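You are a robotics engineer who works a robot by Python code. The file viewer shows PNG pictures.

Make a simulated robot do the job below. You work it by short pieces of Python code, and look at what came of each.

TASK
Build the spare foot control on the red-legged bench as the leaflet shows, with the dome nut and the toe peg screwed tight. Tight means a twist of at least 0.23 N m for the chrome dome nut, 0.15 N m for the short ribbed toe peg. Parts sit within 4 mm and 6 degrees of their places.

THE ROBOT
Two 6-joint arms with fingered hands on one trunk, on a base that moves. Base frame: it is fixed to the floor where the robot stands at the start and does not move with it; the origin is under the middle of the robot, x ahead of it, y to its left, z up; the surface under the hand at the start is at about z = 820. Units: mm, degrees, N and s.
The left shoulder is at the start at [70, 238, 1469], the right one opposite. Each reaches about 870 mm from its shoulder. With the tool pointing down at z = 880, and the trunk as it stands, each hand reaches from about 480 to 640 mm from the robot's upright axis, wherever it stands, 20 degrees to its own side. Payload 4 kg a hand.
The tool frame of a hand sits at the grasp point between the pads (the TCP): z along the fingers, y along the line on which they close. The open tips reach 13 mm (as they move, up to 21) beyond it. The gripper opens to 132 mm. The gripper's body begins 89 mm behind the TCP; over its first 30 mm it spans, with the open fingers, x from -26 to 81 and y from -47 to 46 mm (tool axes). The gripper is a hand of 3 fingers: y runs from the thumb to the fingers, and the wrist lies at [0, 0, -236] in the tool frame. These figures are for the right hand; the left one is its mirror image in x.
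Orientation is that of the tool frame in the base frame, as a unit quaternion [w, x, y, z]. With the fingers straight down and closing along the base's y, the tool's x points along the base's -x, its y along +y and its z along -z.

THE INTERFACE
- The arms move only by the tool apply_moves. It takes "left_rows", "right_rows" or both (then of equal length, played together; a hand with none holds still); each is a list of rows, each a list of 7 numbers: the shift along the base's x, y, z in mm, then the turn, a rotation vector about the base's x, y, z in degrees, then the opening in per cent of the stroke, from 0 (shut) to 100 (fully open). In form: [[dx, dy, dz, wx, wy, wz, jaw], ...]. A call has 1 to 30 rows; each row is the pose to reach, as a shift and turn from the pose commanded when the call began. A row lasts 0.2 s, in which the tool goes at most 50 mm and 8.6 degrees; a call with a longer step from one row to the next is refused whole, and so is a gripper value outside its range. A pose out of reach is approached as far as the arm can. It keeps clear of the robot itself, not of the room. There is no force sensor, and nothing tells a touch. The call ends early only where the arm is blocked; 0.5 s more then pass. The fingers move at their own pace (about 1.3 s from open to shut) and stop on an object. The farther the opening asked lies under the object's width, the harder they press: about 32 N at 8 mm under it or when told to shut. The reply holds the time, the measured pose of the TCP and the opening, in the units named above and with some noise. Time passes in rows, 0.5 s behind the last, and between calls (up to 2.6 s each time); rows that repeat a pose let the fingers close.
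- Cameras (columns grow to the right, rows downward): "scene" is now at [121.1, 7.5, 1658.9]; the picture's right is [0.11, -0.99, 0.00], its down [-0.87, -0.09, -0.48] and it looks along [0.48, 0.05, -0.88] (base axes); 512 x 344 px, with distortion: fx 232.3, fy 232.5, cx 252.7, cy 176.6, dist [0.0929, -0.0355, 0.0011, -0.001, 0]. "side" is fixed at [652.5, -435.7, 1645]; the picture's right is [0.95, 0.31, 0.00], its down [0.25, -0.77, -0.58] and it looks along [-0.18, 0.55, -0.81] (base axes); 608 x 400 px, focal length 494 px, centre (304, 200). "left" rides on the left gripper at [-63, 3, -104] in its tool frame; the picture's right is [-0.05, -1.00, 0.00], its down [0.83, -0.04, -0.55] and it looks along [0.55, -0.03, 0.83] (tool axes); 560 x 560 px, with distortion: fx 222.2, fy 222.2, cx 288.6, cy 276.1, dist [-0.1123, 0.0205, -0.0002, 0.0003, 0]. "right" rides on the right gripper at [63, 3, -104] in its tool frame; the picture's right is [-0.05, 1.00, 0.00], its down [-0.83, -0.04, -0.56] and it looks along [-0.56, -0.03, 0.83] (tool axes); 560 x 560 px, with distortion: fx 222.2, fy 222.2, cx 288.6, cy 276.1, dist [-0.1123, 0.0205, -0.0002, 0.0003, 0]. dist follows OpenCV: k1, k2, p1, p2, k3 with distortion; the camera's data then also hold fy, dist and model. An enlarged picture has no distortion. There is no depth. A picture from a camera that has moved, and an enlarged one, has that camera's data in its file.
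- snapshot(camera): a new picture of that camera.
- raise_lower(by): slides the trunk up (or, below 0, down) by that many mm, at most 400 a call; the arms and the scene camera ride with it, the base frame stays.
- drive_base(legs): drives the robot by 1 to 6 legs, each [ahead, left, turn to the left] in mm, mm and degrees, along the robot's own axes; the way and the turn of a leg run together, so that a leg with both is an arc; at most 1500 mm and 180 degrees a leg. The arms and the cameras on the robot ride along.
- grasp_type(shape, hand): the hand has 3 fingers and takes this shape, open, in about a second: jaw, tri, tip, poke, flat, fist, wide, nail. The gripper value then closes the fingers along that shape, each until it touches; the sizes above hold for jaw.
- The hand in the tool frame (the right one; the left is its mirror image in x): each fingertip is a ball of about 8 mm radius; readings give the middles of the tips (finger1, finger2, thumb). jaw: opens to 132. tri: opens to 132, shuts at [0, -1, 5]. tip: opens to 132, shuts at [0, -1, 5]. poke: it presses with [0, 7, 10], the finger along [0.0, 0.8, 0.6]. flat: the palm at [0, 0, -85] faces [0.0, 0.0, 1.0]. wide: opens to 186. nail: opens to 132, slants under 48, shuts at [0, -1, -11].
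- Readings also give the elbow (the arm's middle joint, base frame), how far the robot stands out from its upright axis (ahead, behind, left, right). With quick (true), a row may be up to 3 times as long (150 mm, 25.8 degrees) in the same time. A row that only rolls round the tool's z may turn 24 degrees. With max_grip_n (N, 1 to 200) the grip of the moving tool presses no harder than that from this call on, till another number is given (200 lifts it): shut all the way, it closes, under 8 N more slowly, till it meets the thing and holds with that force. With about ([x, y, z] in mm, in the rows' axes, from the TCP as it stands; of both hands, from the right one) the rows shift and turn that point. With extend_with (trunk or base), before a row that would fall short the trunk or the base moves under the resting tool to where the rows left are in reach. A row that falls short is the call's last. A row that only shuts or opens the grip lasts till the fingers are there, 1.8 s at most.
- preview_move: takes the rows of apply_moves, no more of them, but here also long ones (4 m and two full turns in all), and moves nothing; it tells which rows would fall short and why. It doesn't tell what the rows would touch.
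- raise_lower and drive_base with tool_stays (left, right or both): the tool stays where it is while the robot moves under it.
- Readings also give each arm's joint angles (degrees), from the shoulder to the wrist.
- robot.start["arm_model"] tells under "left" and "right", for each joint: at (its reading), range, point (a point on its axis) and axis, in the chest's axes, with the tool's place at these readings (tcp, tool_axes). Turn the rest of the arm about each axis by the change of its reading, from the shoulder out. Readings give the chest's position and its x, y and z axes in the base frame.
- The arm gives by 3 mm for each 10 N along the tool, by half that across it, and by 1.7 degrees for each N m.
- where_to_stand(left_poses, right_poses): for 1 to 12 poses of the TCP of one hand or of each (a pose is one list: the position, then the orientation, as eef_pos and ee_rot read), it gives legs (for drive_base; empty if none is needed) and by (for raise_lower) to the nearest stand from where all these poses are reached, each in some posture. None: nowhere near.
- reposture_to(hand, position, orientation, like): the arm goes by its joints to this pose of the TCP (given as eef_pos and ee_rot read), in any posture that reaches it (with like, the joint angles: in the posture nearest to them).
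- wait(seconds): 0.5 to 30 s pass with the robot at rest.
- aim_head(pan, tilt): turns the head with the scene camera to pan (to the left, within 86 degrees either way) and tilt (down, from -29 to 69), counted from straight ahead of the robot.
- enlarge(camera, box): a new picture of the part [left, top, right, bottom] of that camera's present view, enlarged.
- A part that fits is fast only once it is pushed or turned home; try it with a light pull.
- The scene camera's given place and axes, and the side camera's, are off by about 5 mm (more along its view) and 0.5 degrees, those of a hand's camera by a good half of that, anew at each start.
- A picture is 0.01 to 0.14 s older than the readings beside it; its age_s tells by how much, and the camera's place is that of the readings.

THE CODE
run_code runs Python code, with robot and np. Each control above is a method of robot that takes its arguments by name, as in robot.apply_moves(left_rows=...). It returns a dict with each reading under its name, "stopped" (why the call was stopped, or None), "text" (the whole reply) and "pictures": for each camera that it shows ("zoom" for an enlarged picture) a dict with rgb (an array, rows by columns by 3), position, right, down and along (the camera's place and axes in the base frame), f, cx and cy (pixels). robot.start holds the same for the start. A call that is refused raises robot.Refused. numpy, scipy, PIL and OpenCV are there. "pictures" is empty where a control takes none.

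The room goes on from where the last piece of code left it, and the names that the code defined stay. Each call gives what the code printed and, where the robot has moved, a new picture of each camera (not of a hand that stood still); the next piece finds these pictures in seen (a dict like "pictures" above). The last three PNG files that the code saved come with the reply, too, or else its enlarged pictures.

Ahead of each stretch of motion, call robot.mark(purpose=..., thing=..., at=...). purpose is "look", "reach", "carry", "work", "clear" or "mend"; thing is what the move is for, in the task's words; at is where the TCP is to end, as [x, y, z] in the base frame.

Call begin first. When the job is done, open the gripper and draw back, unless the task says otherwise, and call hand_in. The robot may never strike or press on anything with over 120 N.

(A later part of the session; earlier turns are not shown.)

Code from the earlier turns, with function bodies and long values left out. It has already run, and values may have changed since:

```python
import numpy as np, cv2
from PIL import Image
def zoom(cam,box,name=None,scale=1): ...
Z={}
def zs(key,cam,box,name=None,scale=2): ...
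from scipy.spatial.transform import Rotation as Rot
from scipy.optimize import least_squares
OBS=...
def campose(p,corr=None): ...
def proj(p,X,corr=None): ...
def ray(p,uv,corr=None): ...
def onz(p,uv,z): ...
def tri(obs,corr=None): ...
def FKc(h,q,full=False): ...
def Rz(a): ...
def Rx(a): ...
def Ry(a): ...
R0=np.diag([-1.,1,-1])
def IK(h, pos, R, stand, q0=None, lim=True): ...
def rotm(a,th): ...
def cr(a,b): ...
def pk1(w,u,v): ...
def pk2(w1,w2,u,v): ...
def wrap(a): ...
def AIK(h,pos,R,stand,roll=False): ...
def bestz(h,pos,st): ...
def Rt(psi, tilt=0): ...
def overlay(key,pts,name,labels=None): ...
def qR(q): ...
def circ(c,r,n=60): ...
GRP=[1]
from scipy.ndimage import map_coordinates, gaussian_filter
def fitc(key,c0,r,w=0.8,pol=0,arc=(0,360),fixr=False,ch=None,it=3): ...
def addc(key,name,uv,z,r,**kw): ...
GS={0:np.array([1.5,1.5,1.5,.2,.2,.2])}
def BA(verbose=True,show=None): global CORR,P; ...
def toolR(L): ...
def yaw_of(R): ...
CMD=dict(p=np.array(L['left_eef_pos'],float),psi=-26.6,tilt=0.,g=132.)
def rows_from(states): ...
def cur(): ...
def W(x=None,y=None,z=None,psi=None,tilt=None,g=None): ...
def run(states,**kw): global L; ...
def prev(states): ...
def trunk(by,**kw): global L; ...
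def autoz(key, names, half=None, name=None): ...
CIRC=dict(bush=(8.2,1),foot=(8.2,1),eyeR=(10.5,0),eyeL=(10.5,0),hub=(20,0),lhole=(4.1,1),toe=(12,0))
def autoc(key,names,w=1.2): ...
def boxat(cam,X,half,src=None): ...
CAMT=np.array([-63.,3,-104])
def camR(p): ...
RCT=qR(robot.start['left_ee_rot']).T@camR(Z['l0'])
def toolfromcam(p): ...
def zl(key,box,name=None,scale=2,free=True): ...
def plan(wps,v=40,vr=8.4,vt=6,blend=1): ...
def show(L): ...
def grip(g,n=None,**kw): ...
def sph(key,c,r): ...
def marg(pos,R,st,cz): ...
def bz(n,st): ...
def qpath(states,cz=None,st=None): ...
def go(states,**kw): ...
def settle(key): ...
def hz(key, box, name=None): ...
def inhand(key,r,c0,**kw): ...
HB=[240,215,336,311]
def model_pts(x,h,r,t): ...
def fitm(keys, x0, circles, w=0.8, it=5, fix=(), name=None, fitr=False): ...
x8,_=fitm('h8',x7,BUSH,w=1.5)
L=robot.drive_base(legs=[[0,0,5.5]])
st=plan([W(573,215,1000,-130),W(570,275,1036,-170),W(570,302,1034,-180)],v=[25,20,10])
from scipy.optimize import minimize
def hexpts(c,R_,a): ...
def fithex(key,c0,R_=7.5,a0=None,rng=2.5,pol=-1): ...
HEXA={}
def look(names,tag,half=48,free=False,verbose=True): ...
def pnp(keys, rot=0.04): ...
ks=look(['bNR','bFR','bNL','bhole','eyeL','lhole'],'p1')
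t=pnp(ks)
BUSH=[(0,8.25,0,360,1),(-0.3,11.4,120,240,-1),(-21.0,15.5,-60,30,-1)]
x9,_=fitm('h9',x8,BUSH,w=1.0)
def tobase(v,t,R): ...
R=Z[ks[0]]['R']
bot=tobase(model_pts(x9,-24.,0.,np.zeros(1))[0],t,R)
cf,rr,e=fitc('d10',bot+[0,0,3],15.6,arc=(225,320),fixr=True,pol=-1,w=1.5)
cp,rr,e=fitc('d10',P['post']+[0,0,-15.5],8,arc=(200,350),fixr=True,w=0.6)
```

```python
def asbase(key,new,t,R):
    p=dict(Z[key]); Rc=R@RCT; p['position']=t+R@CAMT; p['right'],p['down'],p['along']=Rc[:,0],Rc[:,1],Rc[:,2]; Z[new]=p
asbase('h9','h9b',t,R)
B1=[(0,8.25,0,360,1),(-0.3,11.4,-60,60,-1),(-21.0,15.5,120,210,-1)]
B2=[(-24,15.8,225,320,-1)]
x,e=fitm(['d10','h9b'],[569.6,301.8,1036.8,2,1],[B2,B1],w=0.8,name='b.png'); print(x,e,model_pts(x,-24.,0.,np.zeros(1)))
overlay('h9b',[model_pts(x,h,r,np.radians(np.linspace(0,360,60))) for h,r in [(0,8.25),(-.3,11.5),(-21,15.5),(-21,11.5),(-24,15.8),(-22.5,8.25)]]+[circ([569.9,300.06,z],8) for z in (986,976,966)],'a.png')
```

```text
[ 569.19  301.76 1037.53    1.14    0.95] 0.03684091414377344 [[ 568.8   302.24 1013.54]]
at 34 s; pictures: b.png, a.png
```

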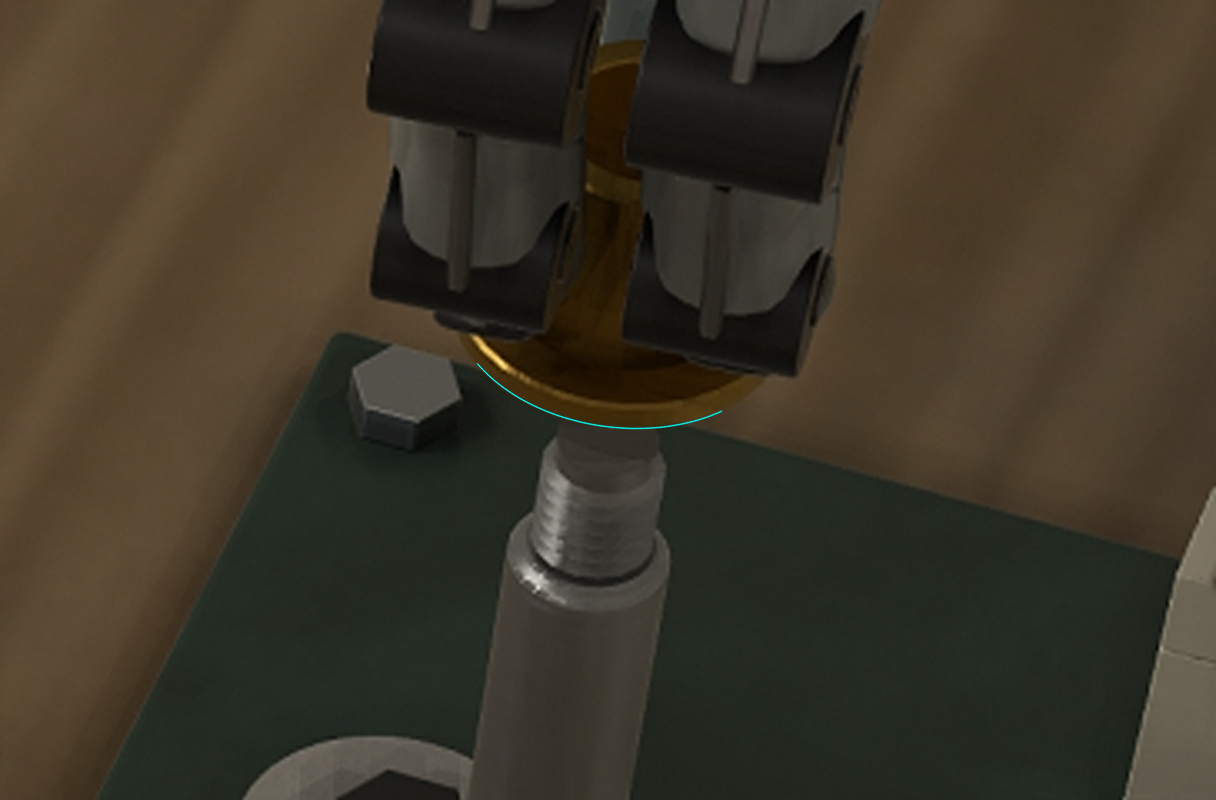

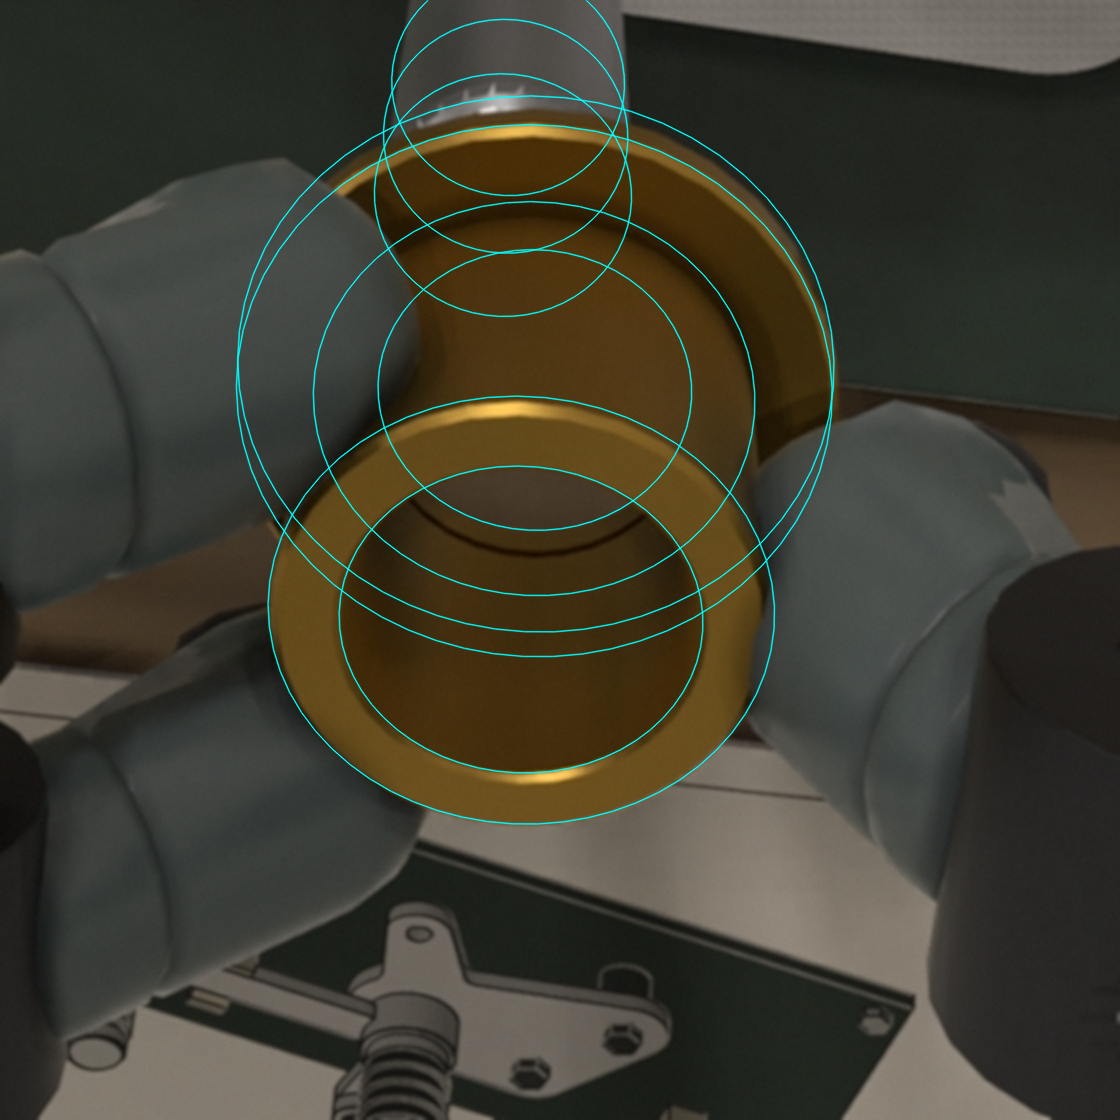

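```python
CMD['p']=t.copy()
st=plan([W(571.55,301.9,1024),W(z=1008),W(z=994)],v=[6,7,3.5])
go(st)
hz('h10',HB); x10,_=fitm('h10',x9,BUSH,w=1.5,name='a.png'); print(x10,_)
zs('d11','side',[362,72,402,112],'b.png')
```

```text
t 35.8 stop None cmd [571.55 301.9  994.  ] psi -180.0 d [-0.45  0.7  -0.2 ] dcam None roterr [-0.    0.11 -0.23] w 13.1
  tips [[-12.4, 15.0, 5.2], [12.3, 15.2, 5.1], [-0.1, -15.6, 3.7]] q [11.6, 46.7, 0.0, 66.3, 45.7, -85.0, -86.1] chest z 1489.6
[ 1.47  2.05  5.33 -3.54 -2.49] 0.0723910527407444
at 36 s; pictures: scene, left, side, a.png, b.png
```

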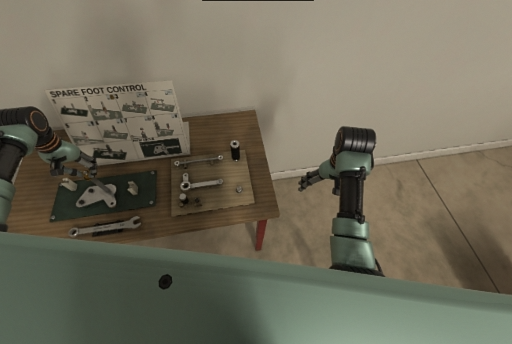

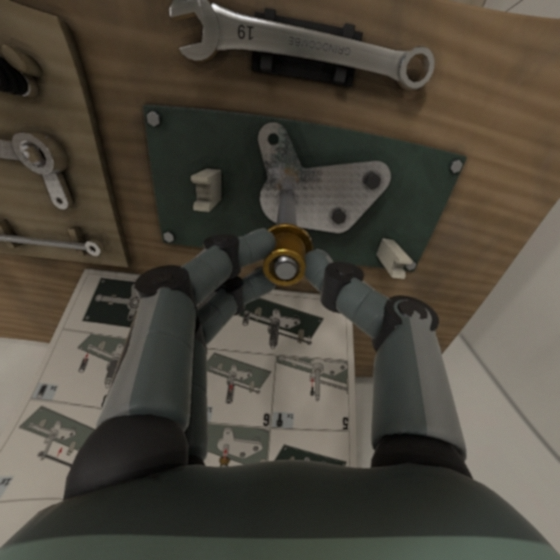

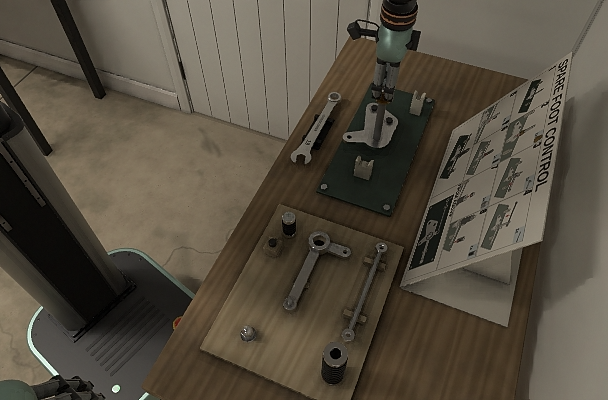

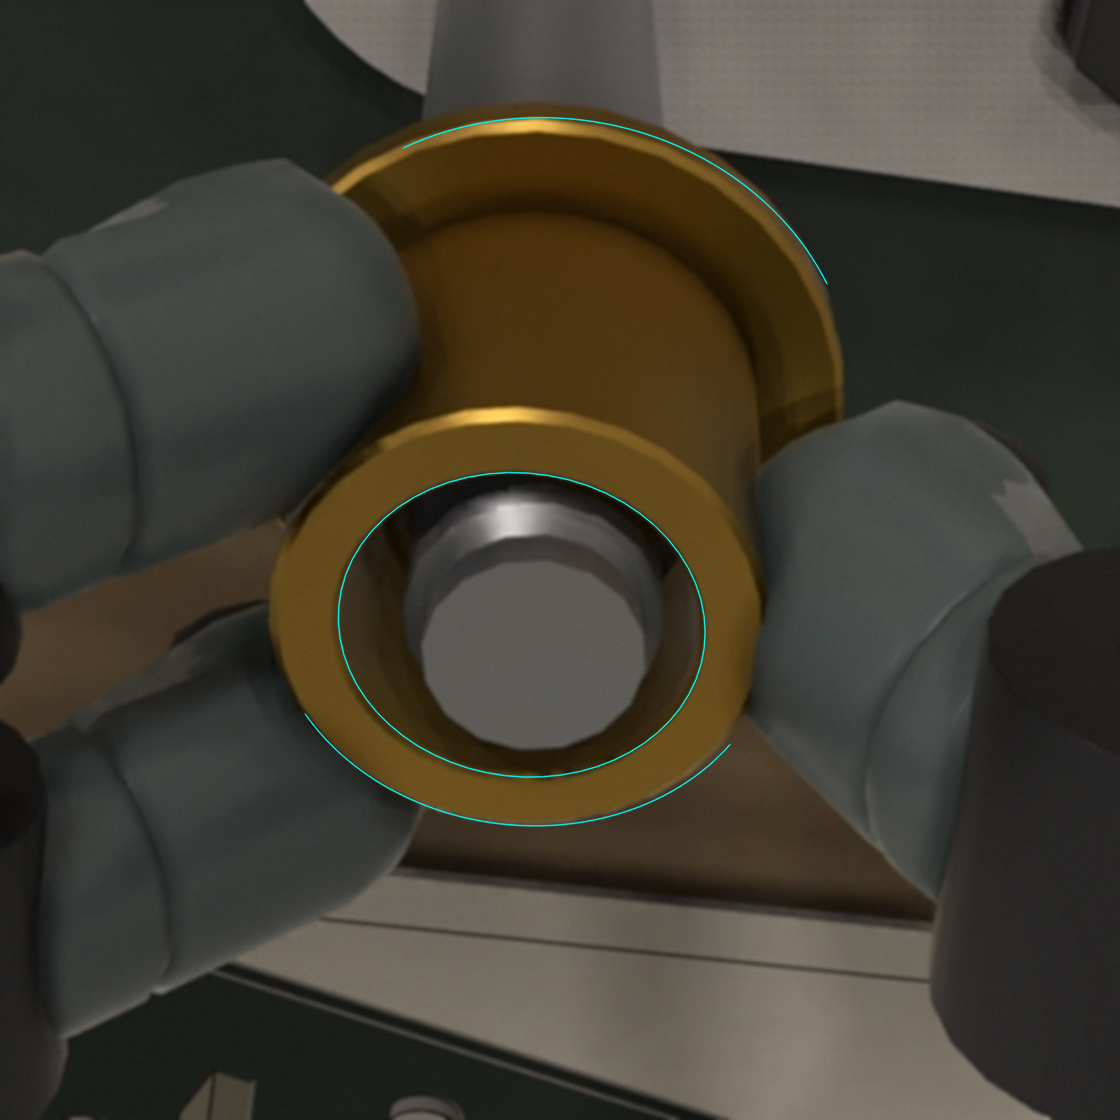

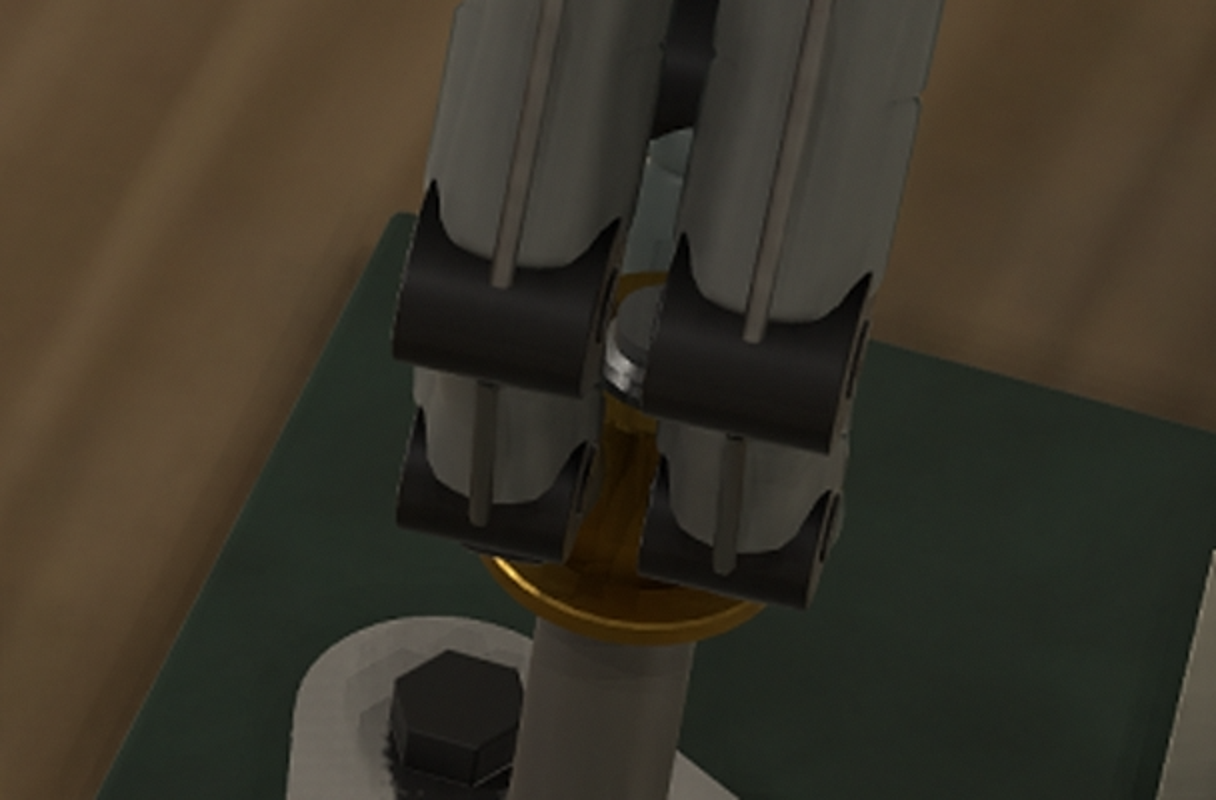

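```python
c,rr,e=fitc('h10',onz(Z['h10'],(534,656),6.3),5.0,w=0.6); print('post tip in hand',c,rr,e)
pv=np.array([-1.0,1.7,4.3]); ax=np.array([570.4,300.4])
sts=[]
zs_=np.r_[np.linspace(989.7,935,9)[1:],[924,912,900,890,882,878,875.5]]
ti=np.r_[np.linspace(0,33,10)[1:],[33]*6]
for z_,t_ in zip(zs_,ti):
    p_=np.r_[ax,z_]-Rt(-180,t_)@pv; sts.append([*p_,-180,t_,11])
sts=np.array(sts); print(sts[[0,7,-1]]); print(qpath(sts)[[0,7,-1]])
go(sts)
zs('d12','side',[350,110,410,150],'b.png'); hz('h11',[225,200,355,330],'a.png');
```

```text
post tip in hand [0.72 1.45 6.3 ] 4.99322809444565 0.020920164952441107
[[ 571.12  302.1   987.22 -180.      3.67   11.  ]
 [ 569.17  302.1   939.24 -180.     29.33   11.  ]
 [ 568.9   302.1   879.65 -180.     33.     11.  ]]
[[  8.24  47.44   0.    67.83  46.89 -79.63 -85.01  35.37]
 [-14.17  48.42   0.    78.93  41.84 -40.45 -72.12  51.83]
 [ -8.77  39.16   0.    65.49  40.07 -30.14 -82.73  40.49]]
t 39.1 stop None cmd [568.9  302.1  879.65] psi -180.0 d [-1.3   0.7  -0.05] dcam None roterr [-0.14 -0.13  0.08] w 14.4
  tips [[-11.9, 15.1, 4.7], [11.7, 15.7, 5.7], [-0.1, -15.6, 3.7]] q [-9.9, 39.7, 0.0, 67.4, 39.4, -30.3, -80.9] chest z 1489.0
at 39 s; pictures: scene, left, side, b.png, a.png
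```

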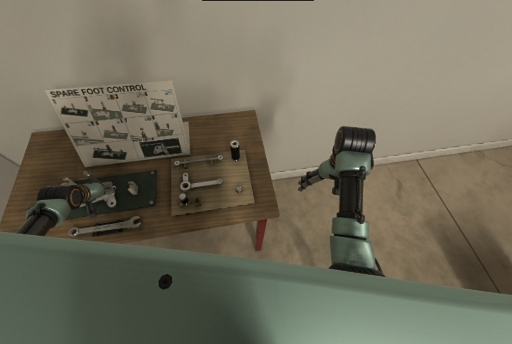

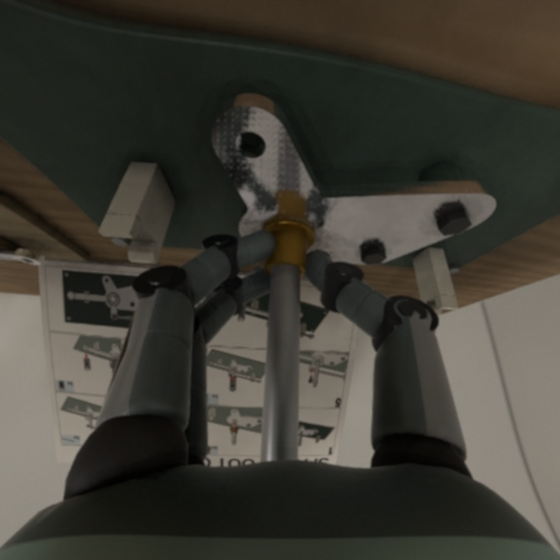

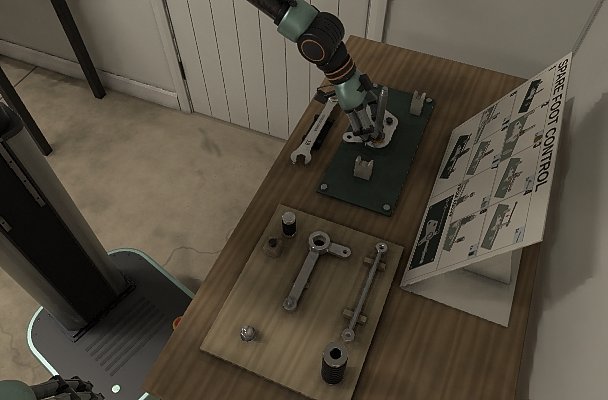

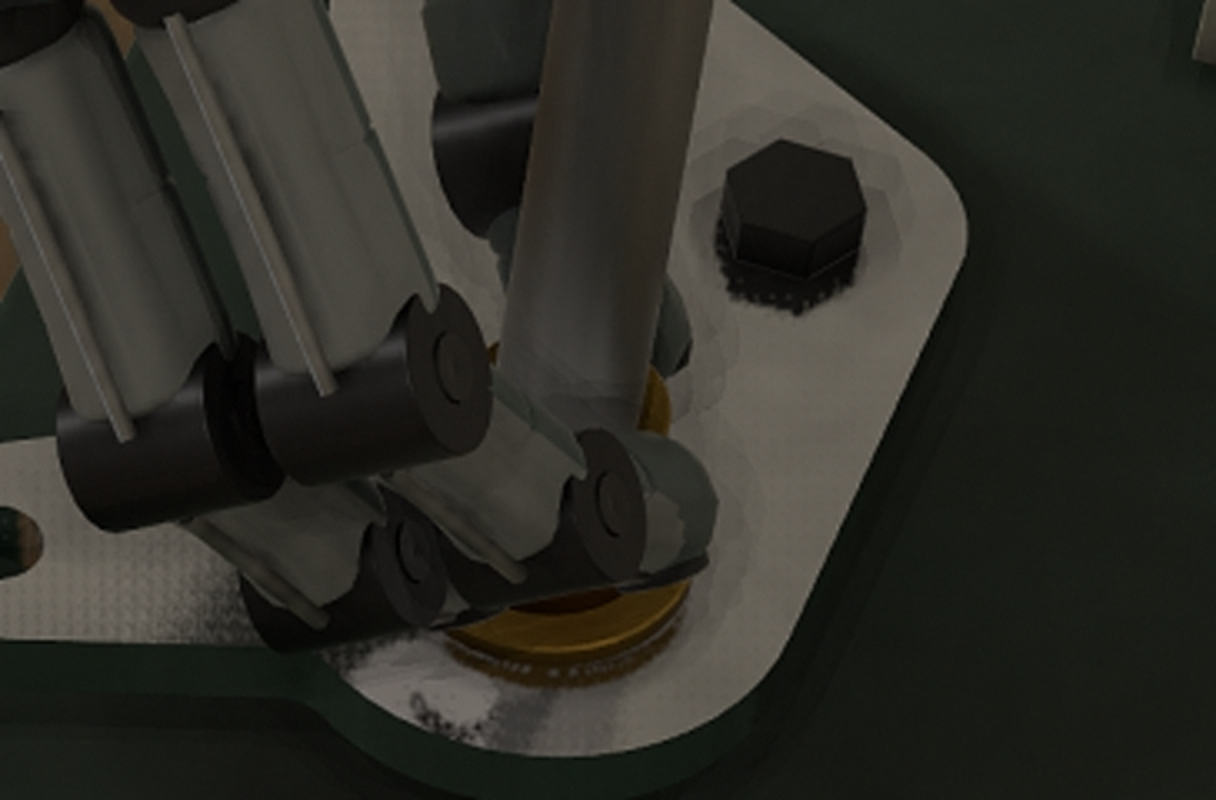

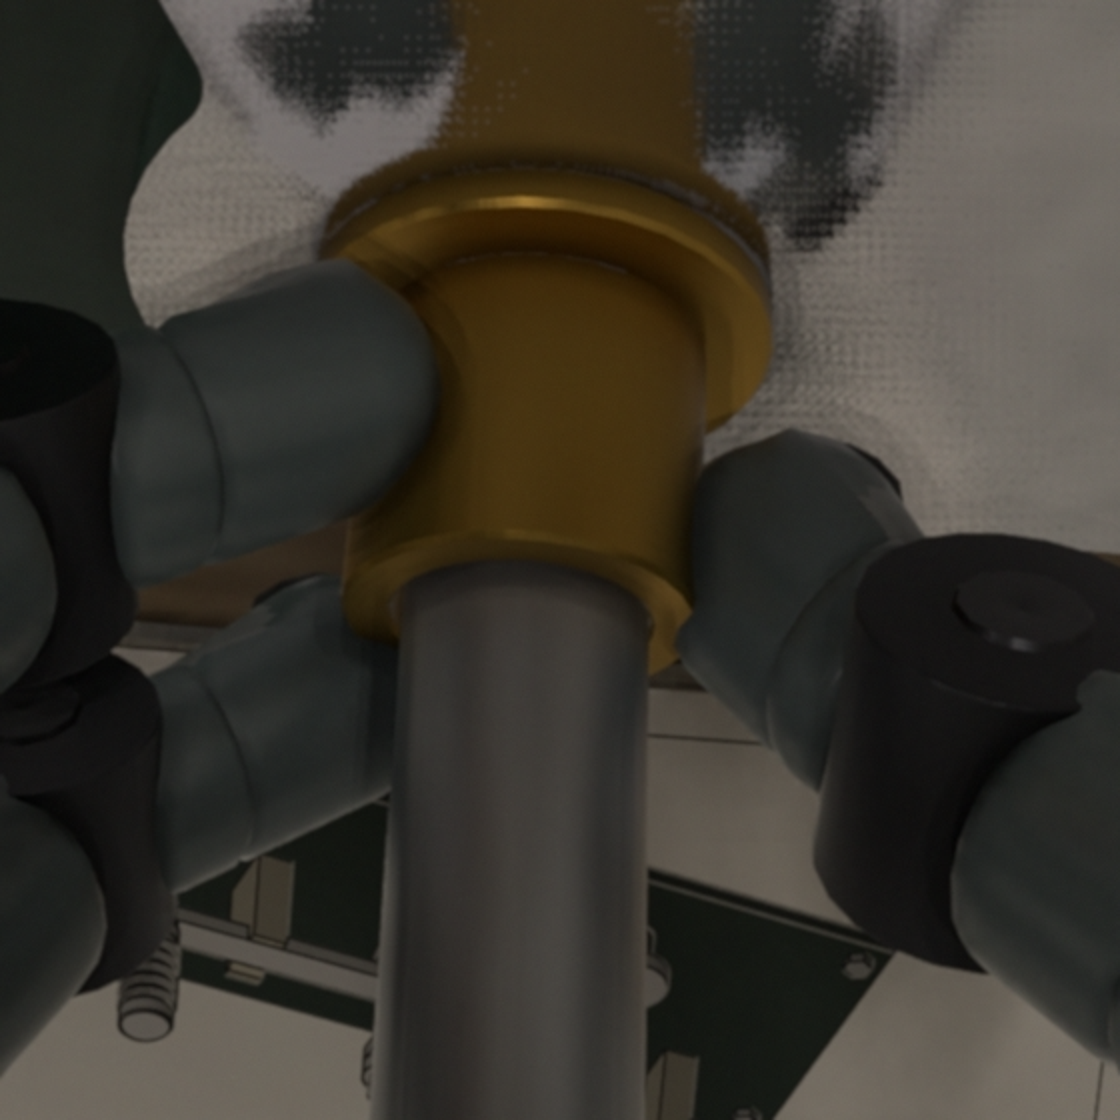

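```python
zs('d13','side',[270,225,360,320])
U=(P['stud']-P['hub']); U[2]=0; print(np.linalg.norm(U),np.degrees(np.arctan2(U[1],U[0]))); U/=np.linalg.norm(U); N=np.array([-U[1],U[0],0]); print(N,(P['lhole']-P['hub'])@N,(P['lhole']-P['hub'])@U)
def seg(a,b): return np.linspace(a,b,10)
H=P['hub']*[1,1,0]
def armlines(zt,zb,w): return [seg(H+U*20+N*s*w+[0,0,z],H+U*124+N*s*w+[0,0,z]) for s in (1,-1) for z in (zt,zb)]
overlay('d13',armlines(846,838,9),'a.png'); overlay('l9',armlines(846,838,9),'b.png'); overlay('s5',armlines(846,838,9),'c.png')
```

```text
135.08068128663828 -95.00979248312086
[ 1.   -0.09  0.  ] 51.92352847283033 -0.1291268262881439
at 39 s; pictures: a.png, b.png, c.png
```

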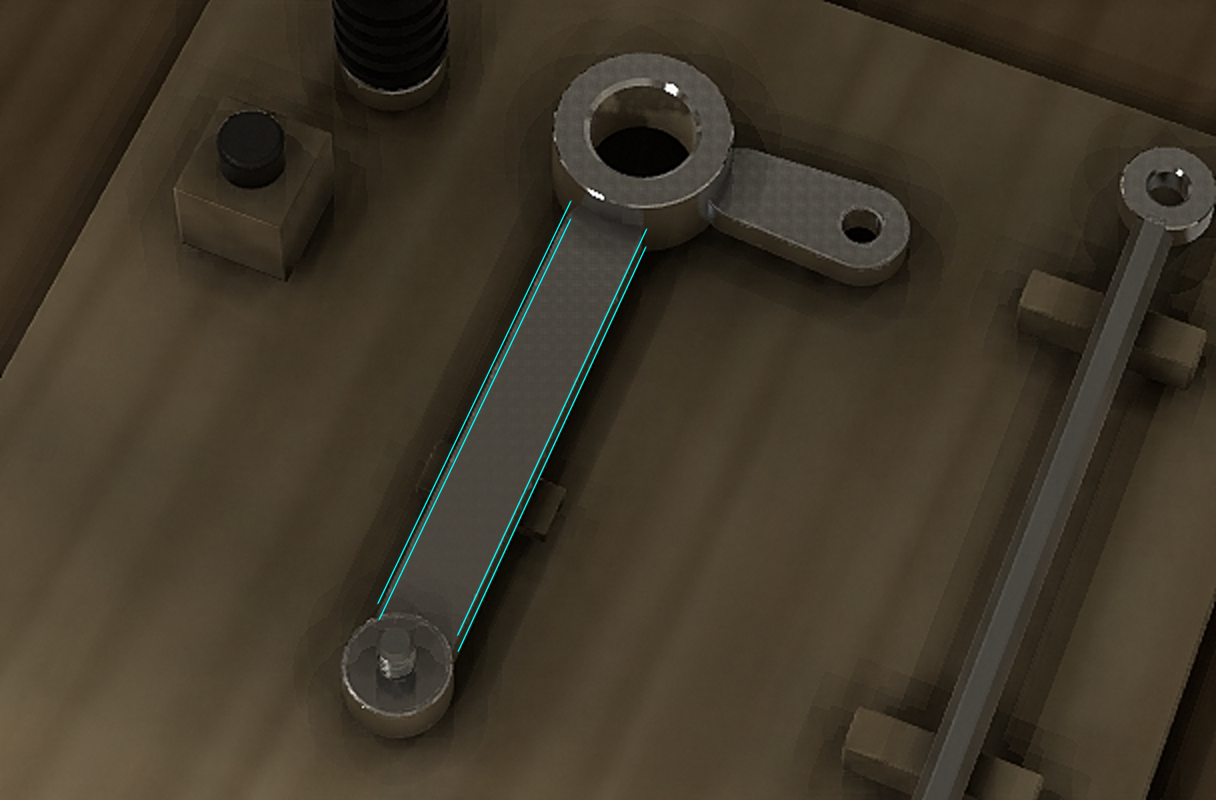

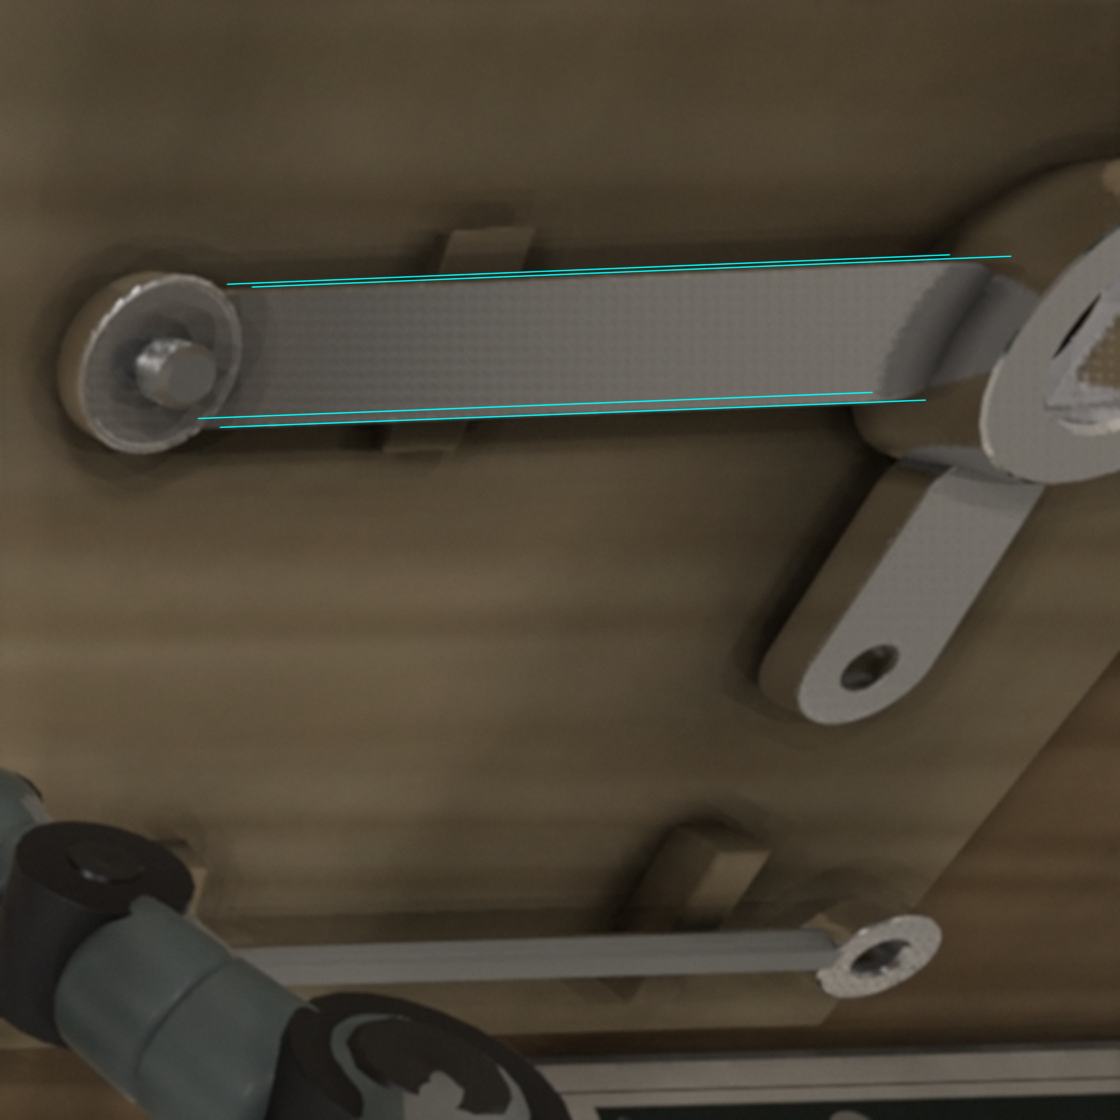

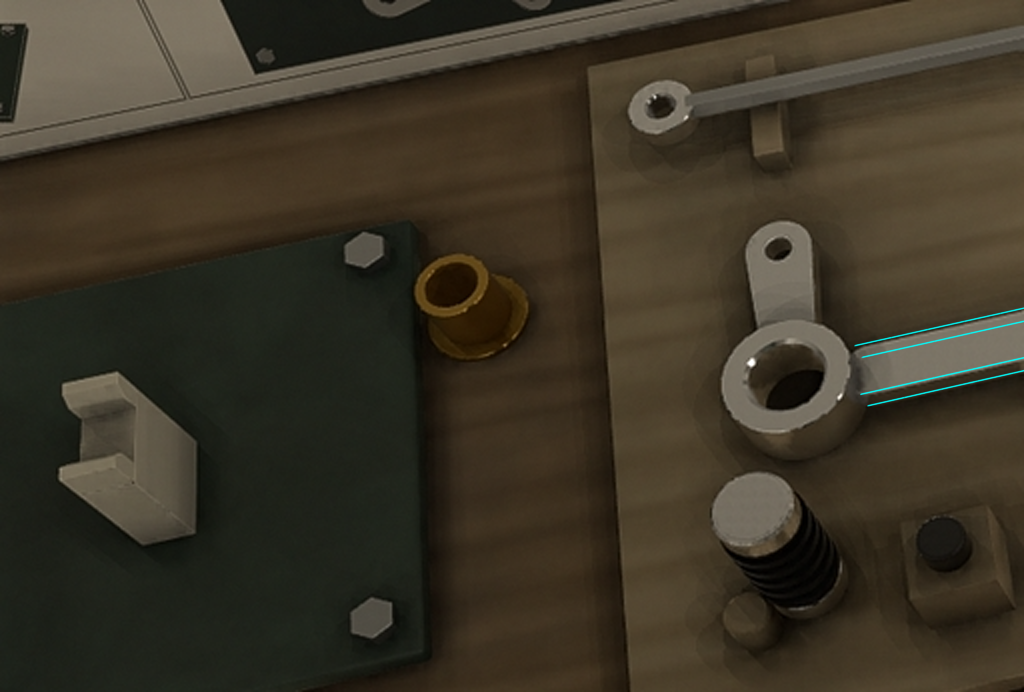

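```python
robot.mark(purpose='clear',thing='brass bush',at=[536,302,930])
G_L=H+U*52; print(G_L)
s0=cur(); s0[5]=36
st=plan([W(536,302,930,g=36),W(522,235,955,-165,22),W(522,10,935,-100,0),W(G_L[0],G_L[1],885,-95)],v=[20,30,36,22])
st[:,5]=36
st=np.r_[[s0],st]
print(qpath(st)[[0,4,8,12,-1]])
go(st[:5])
robot.mark(purpose='reach',thing='lever',at=[522,-29,846])
go(st[5:]);
```

```text
[521.99 -28.72   0.  ]
[[ -8.85  39.24   0.    65.66  40.03 -30.21 -82.57  40.66]
 [-22.89  49.13   0.    86.37  32.67 -36.17 -58.33  43.11]
 [ -7.1   33.02   0.    94.35  18.56 -75.31 -37.68  39.69]
 [  7.83  16.22   0.    84.74   8.01 -90.74 -15.26  24.26]
 [ 19.15   2.72   0.    62.19   2.61 -81.54  14.91  25.72]]
t 41.6 stop None cmd [534.63 293.76 932.54] psi -178.2 d [ 0.77 -0.96 -1.14] dcam None roterr [ 0.11 -0.04 -0.15] w 37.5
  tips [[-12.2, 27.2, 4.5], [12.6, 25.9, 5.3], [0.0, -26.8, 4.2]] q [-23.3, 49.2, 0.0, 87.4, 31.5, -36.5, -57.1] chest z 1489.3
t 45.6 stop None cmd [521.99 -28.72 885.  ] psi -95.0 d [-0.69 -1.38 -0.9 ] dcam None roterr [ 0.08 -0.08 -0.27] w 37.5
  tips [[-12.5, 26.0, 4.8], [12.6, 25.9, 5.3], [0.0, -26.8, 4.2]] q [18.5, 2.3, 0.0, 63.7, 2.1, -82.1, 14.8] chest z 1487.3
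at 46 s; pictures: scene, left, side
```

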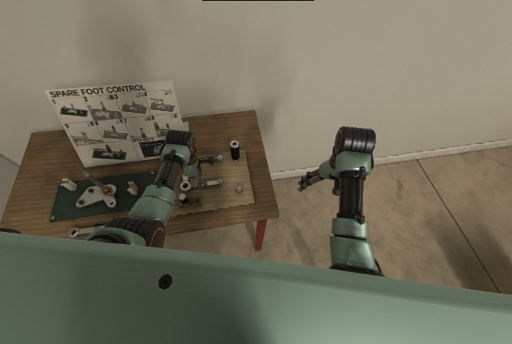

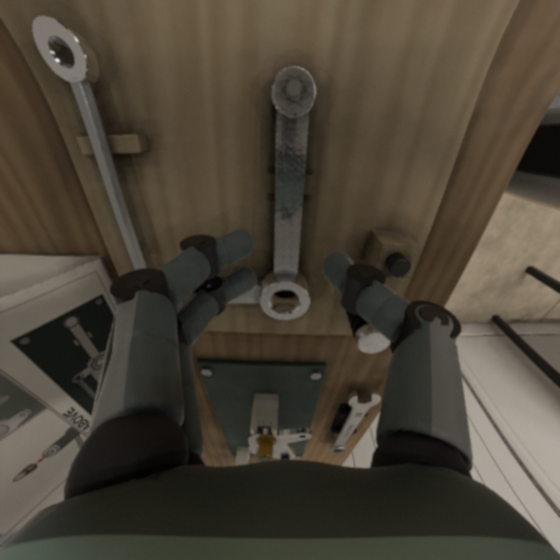

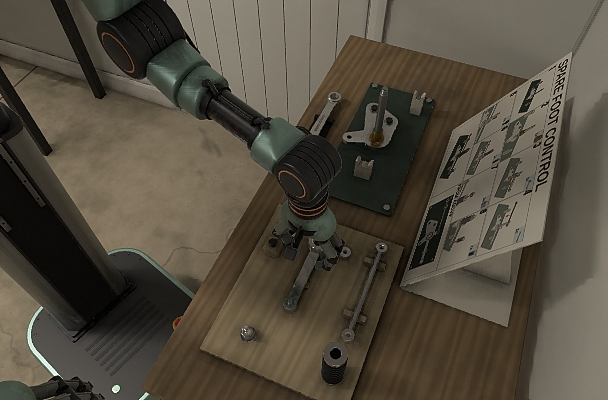

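```python
CIRC['hub']=(20,-1); CIRC['eyeR']=(10.4,-1); CIRC['eyeL']=(10.4,-1)
ks=look(['hub','eyeR','bNR','bFR'],'p2',half=55); t=pnp(ks)
zl('l18',[246,45,342,141],'a.png',free=False); zl('l19',[340,215,436,311],'b.png',free=False)
print(proj(Z['l18'],P['stud']),proj(Z['l19'],P['pin']))
```

```text
hub [-0.13 -0.06  0.  ] r 19.92 e 0.08
eyeR [ 0.29 -0.01  0.  ] r 10.11 e 0.03
bNR [-0.18  0.32  0.  ] a -3.9 R 7.19 s 218
bFR [-0.03 -0.39  0.  ] a -5.4 R 7.16 s 215
pnp tcp [521.44 -29.61 883.84] minus cmd [-0.56 -0.89 -1.16] rot [ 0.01 -0.02 -0.02] res mm [-0.11  0.07  0.09 -0.13 -0.08 -0.12  0.1   0.28]
[569.22 547.35] [664.4  614.06]
at 46 s; pictures: c.png, a.png, b.png
```

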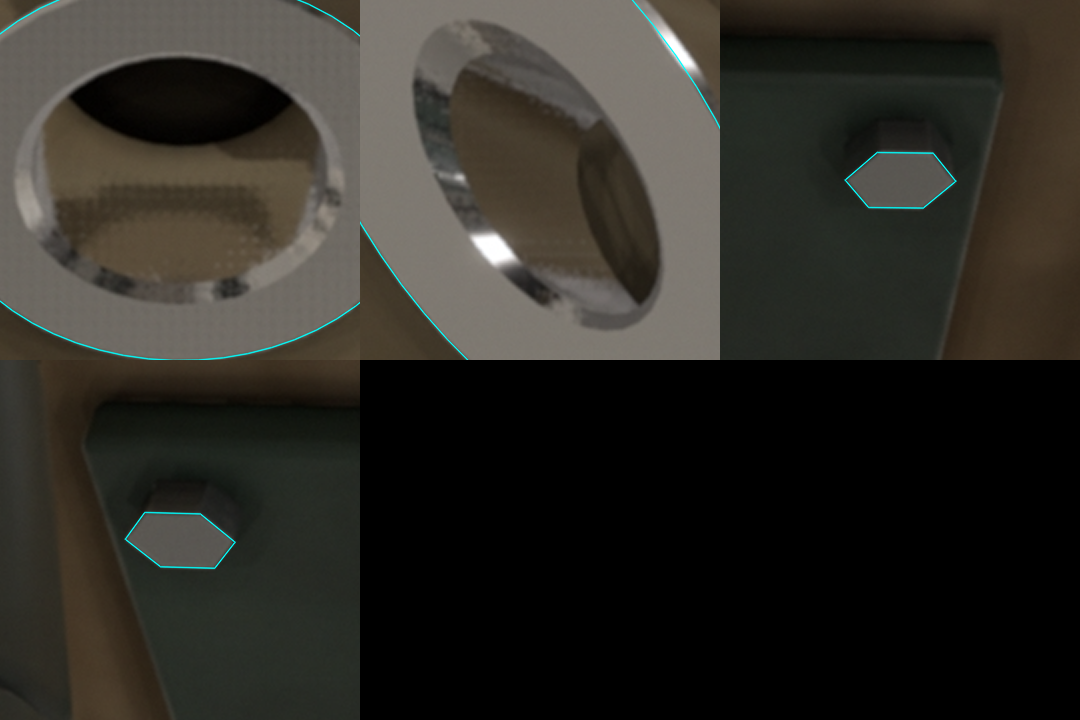

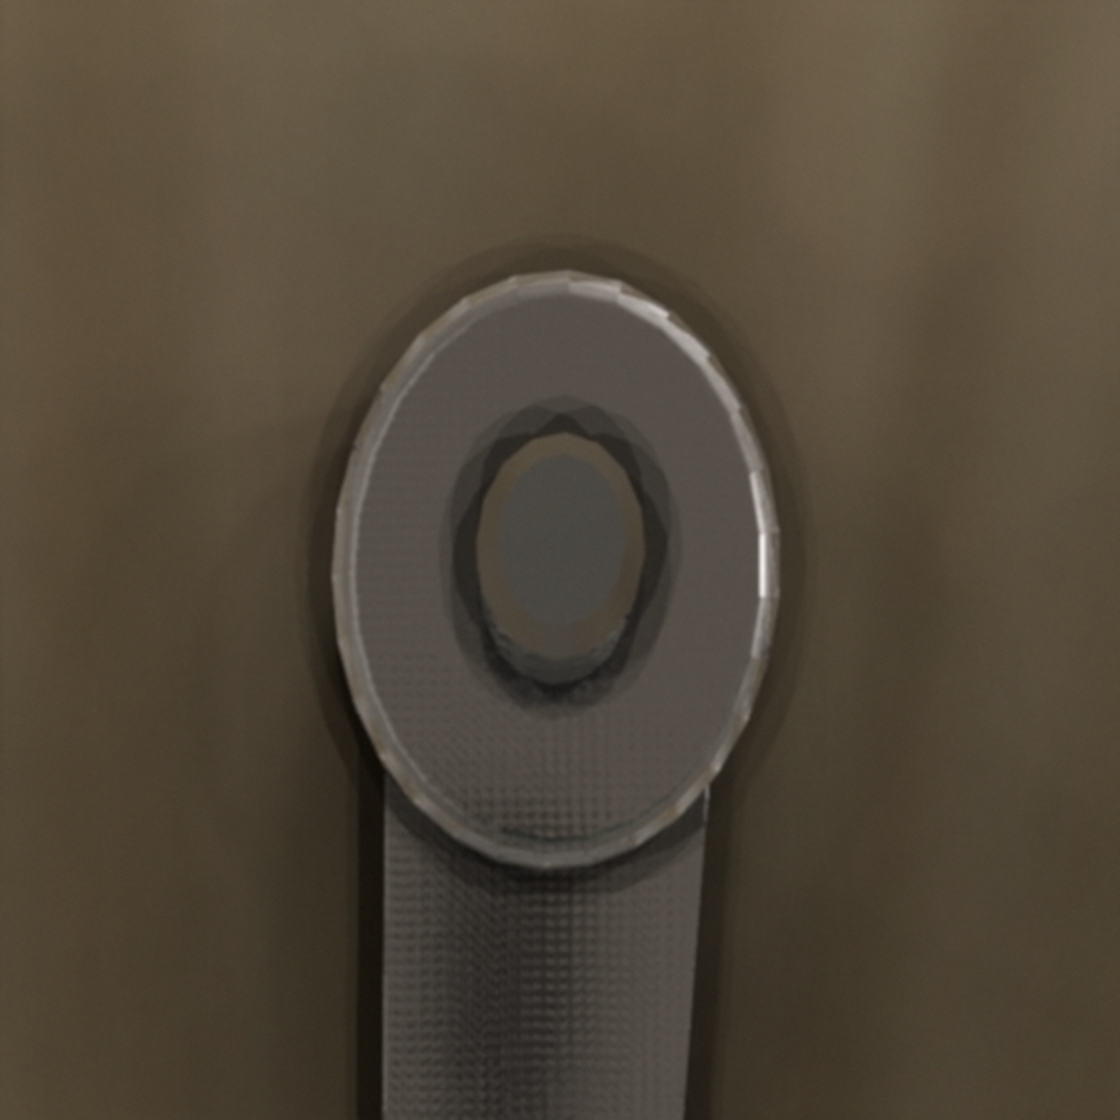

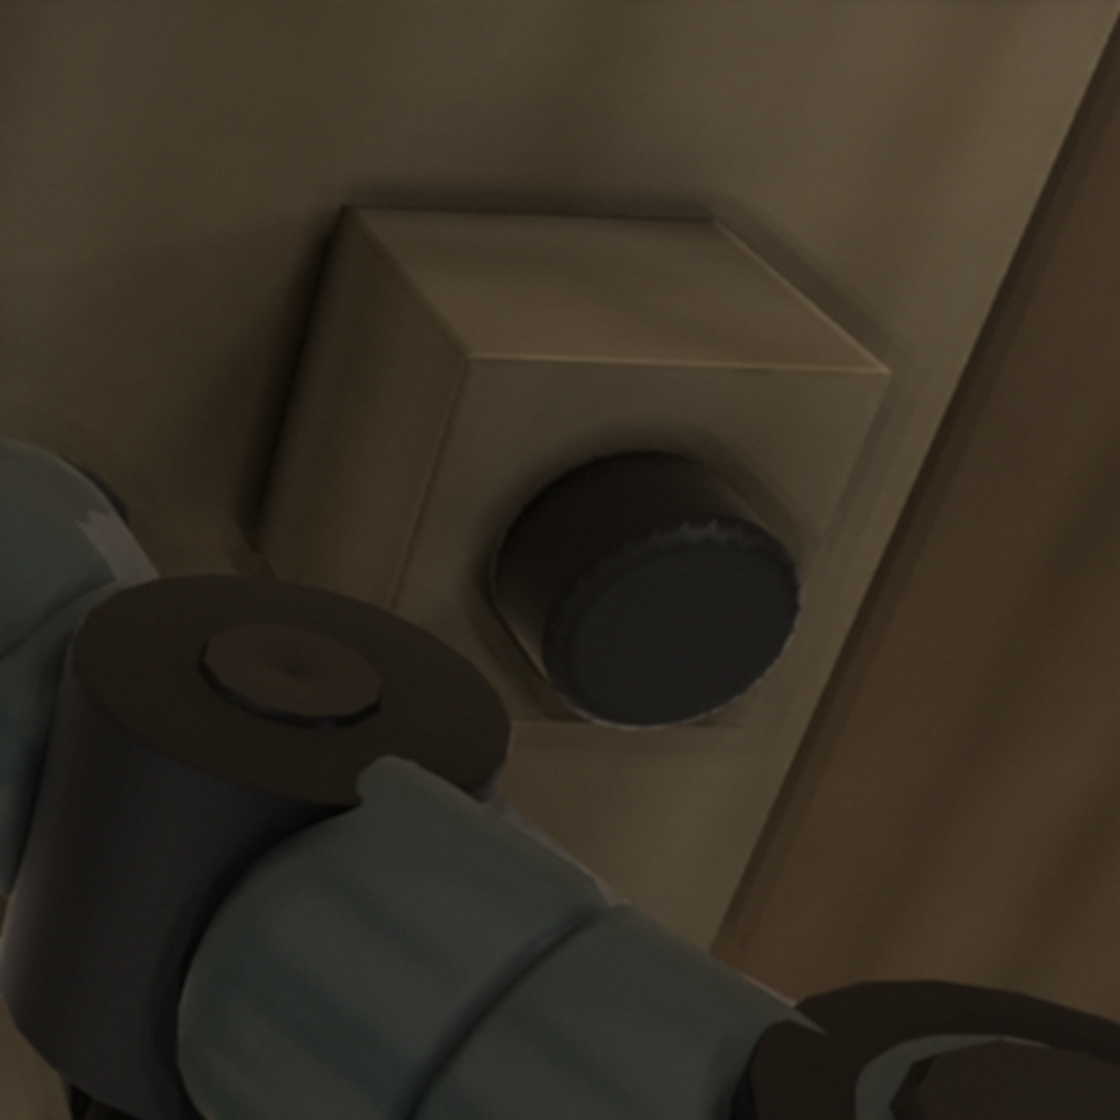

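```python
OBS['l18']=dict(stud=(561,540)); OBS['l19']=dict(pin=(677,627))
BA(show=['stud','pin','hub','post','lhole','eyeL','eyeR'])
t=settle(ks[0]); CMD['p']=t.copy(); print(t)
H=P['hub']*[1,1,0]; G_L=H+U*52+N*0.3
go(plan([W(G_L[0],G_L[1],847.0,-94.8,g=32)],v=13))
grip(10)
LB=[215,240,355,380]
hz('h12',LB,'a.png')
robot.mark(purpose='carry',thing='lever',at=[566,248,1025])
go(plan([W(z=865)],v=7))
hz('h13',LB,'b.png')
```

```text
scene [ 2.47  3.54 -8.8   0.14  0.24 -0.74]
side [-4.04  0.76  1.34  0.09 -0.16  0.06]
left [-0.39 -0.25  1.51 -0.02  0.08  0.16]
right [ 0.89  3.73  1.22  0.31  0.39 -0.27]
grp 0 [-0.37  0.56  0.84  0.12 -0.14 -0.11]
grp 1 [0.23 0.21 0.   0.01 0.01 0.01]
grp 2 [-0.2  -0.08 -0.11 -0.01 -0.01 -0.  ]
grp 3 [ 0.11 -0.06 -0.24 -0.    0.05 -0.04]
grp 6 [-0.04  0.42  0.19  0.    0.01  0.03]
grp 7 [-0.68 -0.87  0.14  0.01 -0.02  0.05]
grp 14 [ 0.13 -0.17  1.4  -0.    0.01 -0.03]
grp 18 [ 0.22 -0.09  0.18 -0.01 -0.04  0.  ]
eyeL [639.99  44.36 852.02] {'d0': [-0.0, 0.8], 'l1': [-0.7, -0.6], 's0': [-0.0, -0.5], 's1': [-0.7, -0.2], 'l4': [0.3, 1.0], 'l9': [-0.3, 0.1], 'l15': [-0.3, -0.0], 'p1_eyeL': [0.0, -0.6]}
eyeR [ 624.97 -134.95  851.98] {'l1': [-0.0, 0.1], 's0': [-0.4, -0.1], 'r0': [0.4, -0.4], 'l3': [-0.6, -0.9], 'd5': [1.2, 0.3], 'l5': [-0.2, 1.2], 'p2_eyeR': [-0.1, -0.2]}
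hub [526.29  23.08 851.69] {'d0': [-0.4, 0.7], 'l1': [0.1, 1.7], 's0': [-0.5, 0.9], 'l4': [0.3, -0.8], 'l6': [0.3, -0.8], 'l16': [0.1, 0.1], 'p2_hub': [-0.5, 0.6]}
lhole [578.09  18.69 844.27] {'d0': [-0.5, -0.7], 'l1': [-0.2, 0.2], 's0': [-0.1, -0.2], 's1': [0.2, -0.1], 'l4': [0.3, -1.5], 'l9': [0.3, -1.3], 'l15': [-0.1, 0.0], 'p1_lhole': [-0.4, 1.2]}
pin [447.84 -13.57 865.2 ] {'d0': [-0.3, 0.6], 's0': [0.8, -0.1], 'r0': [2.7, 0.2], 'l4': [0.0, 1.7], 'l19': [-0.8, -1.3]}
post [569.75 300.14 999.61] {'l0': [0.8, 0.1], 's1': [-0.7, 0.6], 'd7': [-4.3, 3.2], 'h2': [0.4, 0.4]}
stud [ 514.9  -111.56  857.35] {'l1': [0.3, -2.2], 'l3': [0.3, 3.2], 'l9': [-0.8, 1.7], 'l18': [0.9, 0.4]}
[521.27 -29.65 883.79]
t 47.0 stop None cmd [522.04 -28.75 847.  ] psi -94.8 d [1.96 0.45 0.1 ] dcam None roterr [0.17 0.16 0.02] w 30.6
  tips [[-12.1, 24.5, 5.0], [11.4, 24.2, 5.8], [0.7, -24.7, 3.6]] q [21.6, 2.4, 0.0, 52.1, 2.2, -73.7, 14.8] chest z 1487.3
t 48.3 stop None cmd [522.04 -28.75 847.  ] psi -94.8 d [2.76 0.85 3.5 ] dcam None roterr [ 0.08 -0.08  0.02] w 16.5
  tips [[-12.0, 9.9, 1.4], [11.9, 10.2, 2.6], [0.5, -9.5, 0.1]] q [21.6, 2.4, 0.0, 52.5, 2.1, -74.0, 14.9] chest z 1489.9
t 49.6 stop None cmd [522.04 -28.75 865.  ] psi -94.8 d [1.16 0.95 1.1 ] dcam None roterr [0.25 0.07 0.02] w 12.2
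  tips [[-11.2, 9.9, 3.4], [11.5, 7.9, 3.3], [0.3, -7.9, -0.2]] q [19.9, 2.5, 0.0, 58.4, 2.3, -78.2, 15.0] chest z 1489.5
at 50 s; pictures: scene, left, side, a.png, b.png
```

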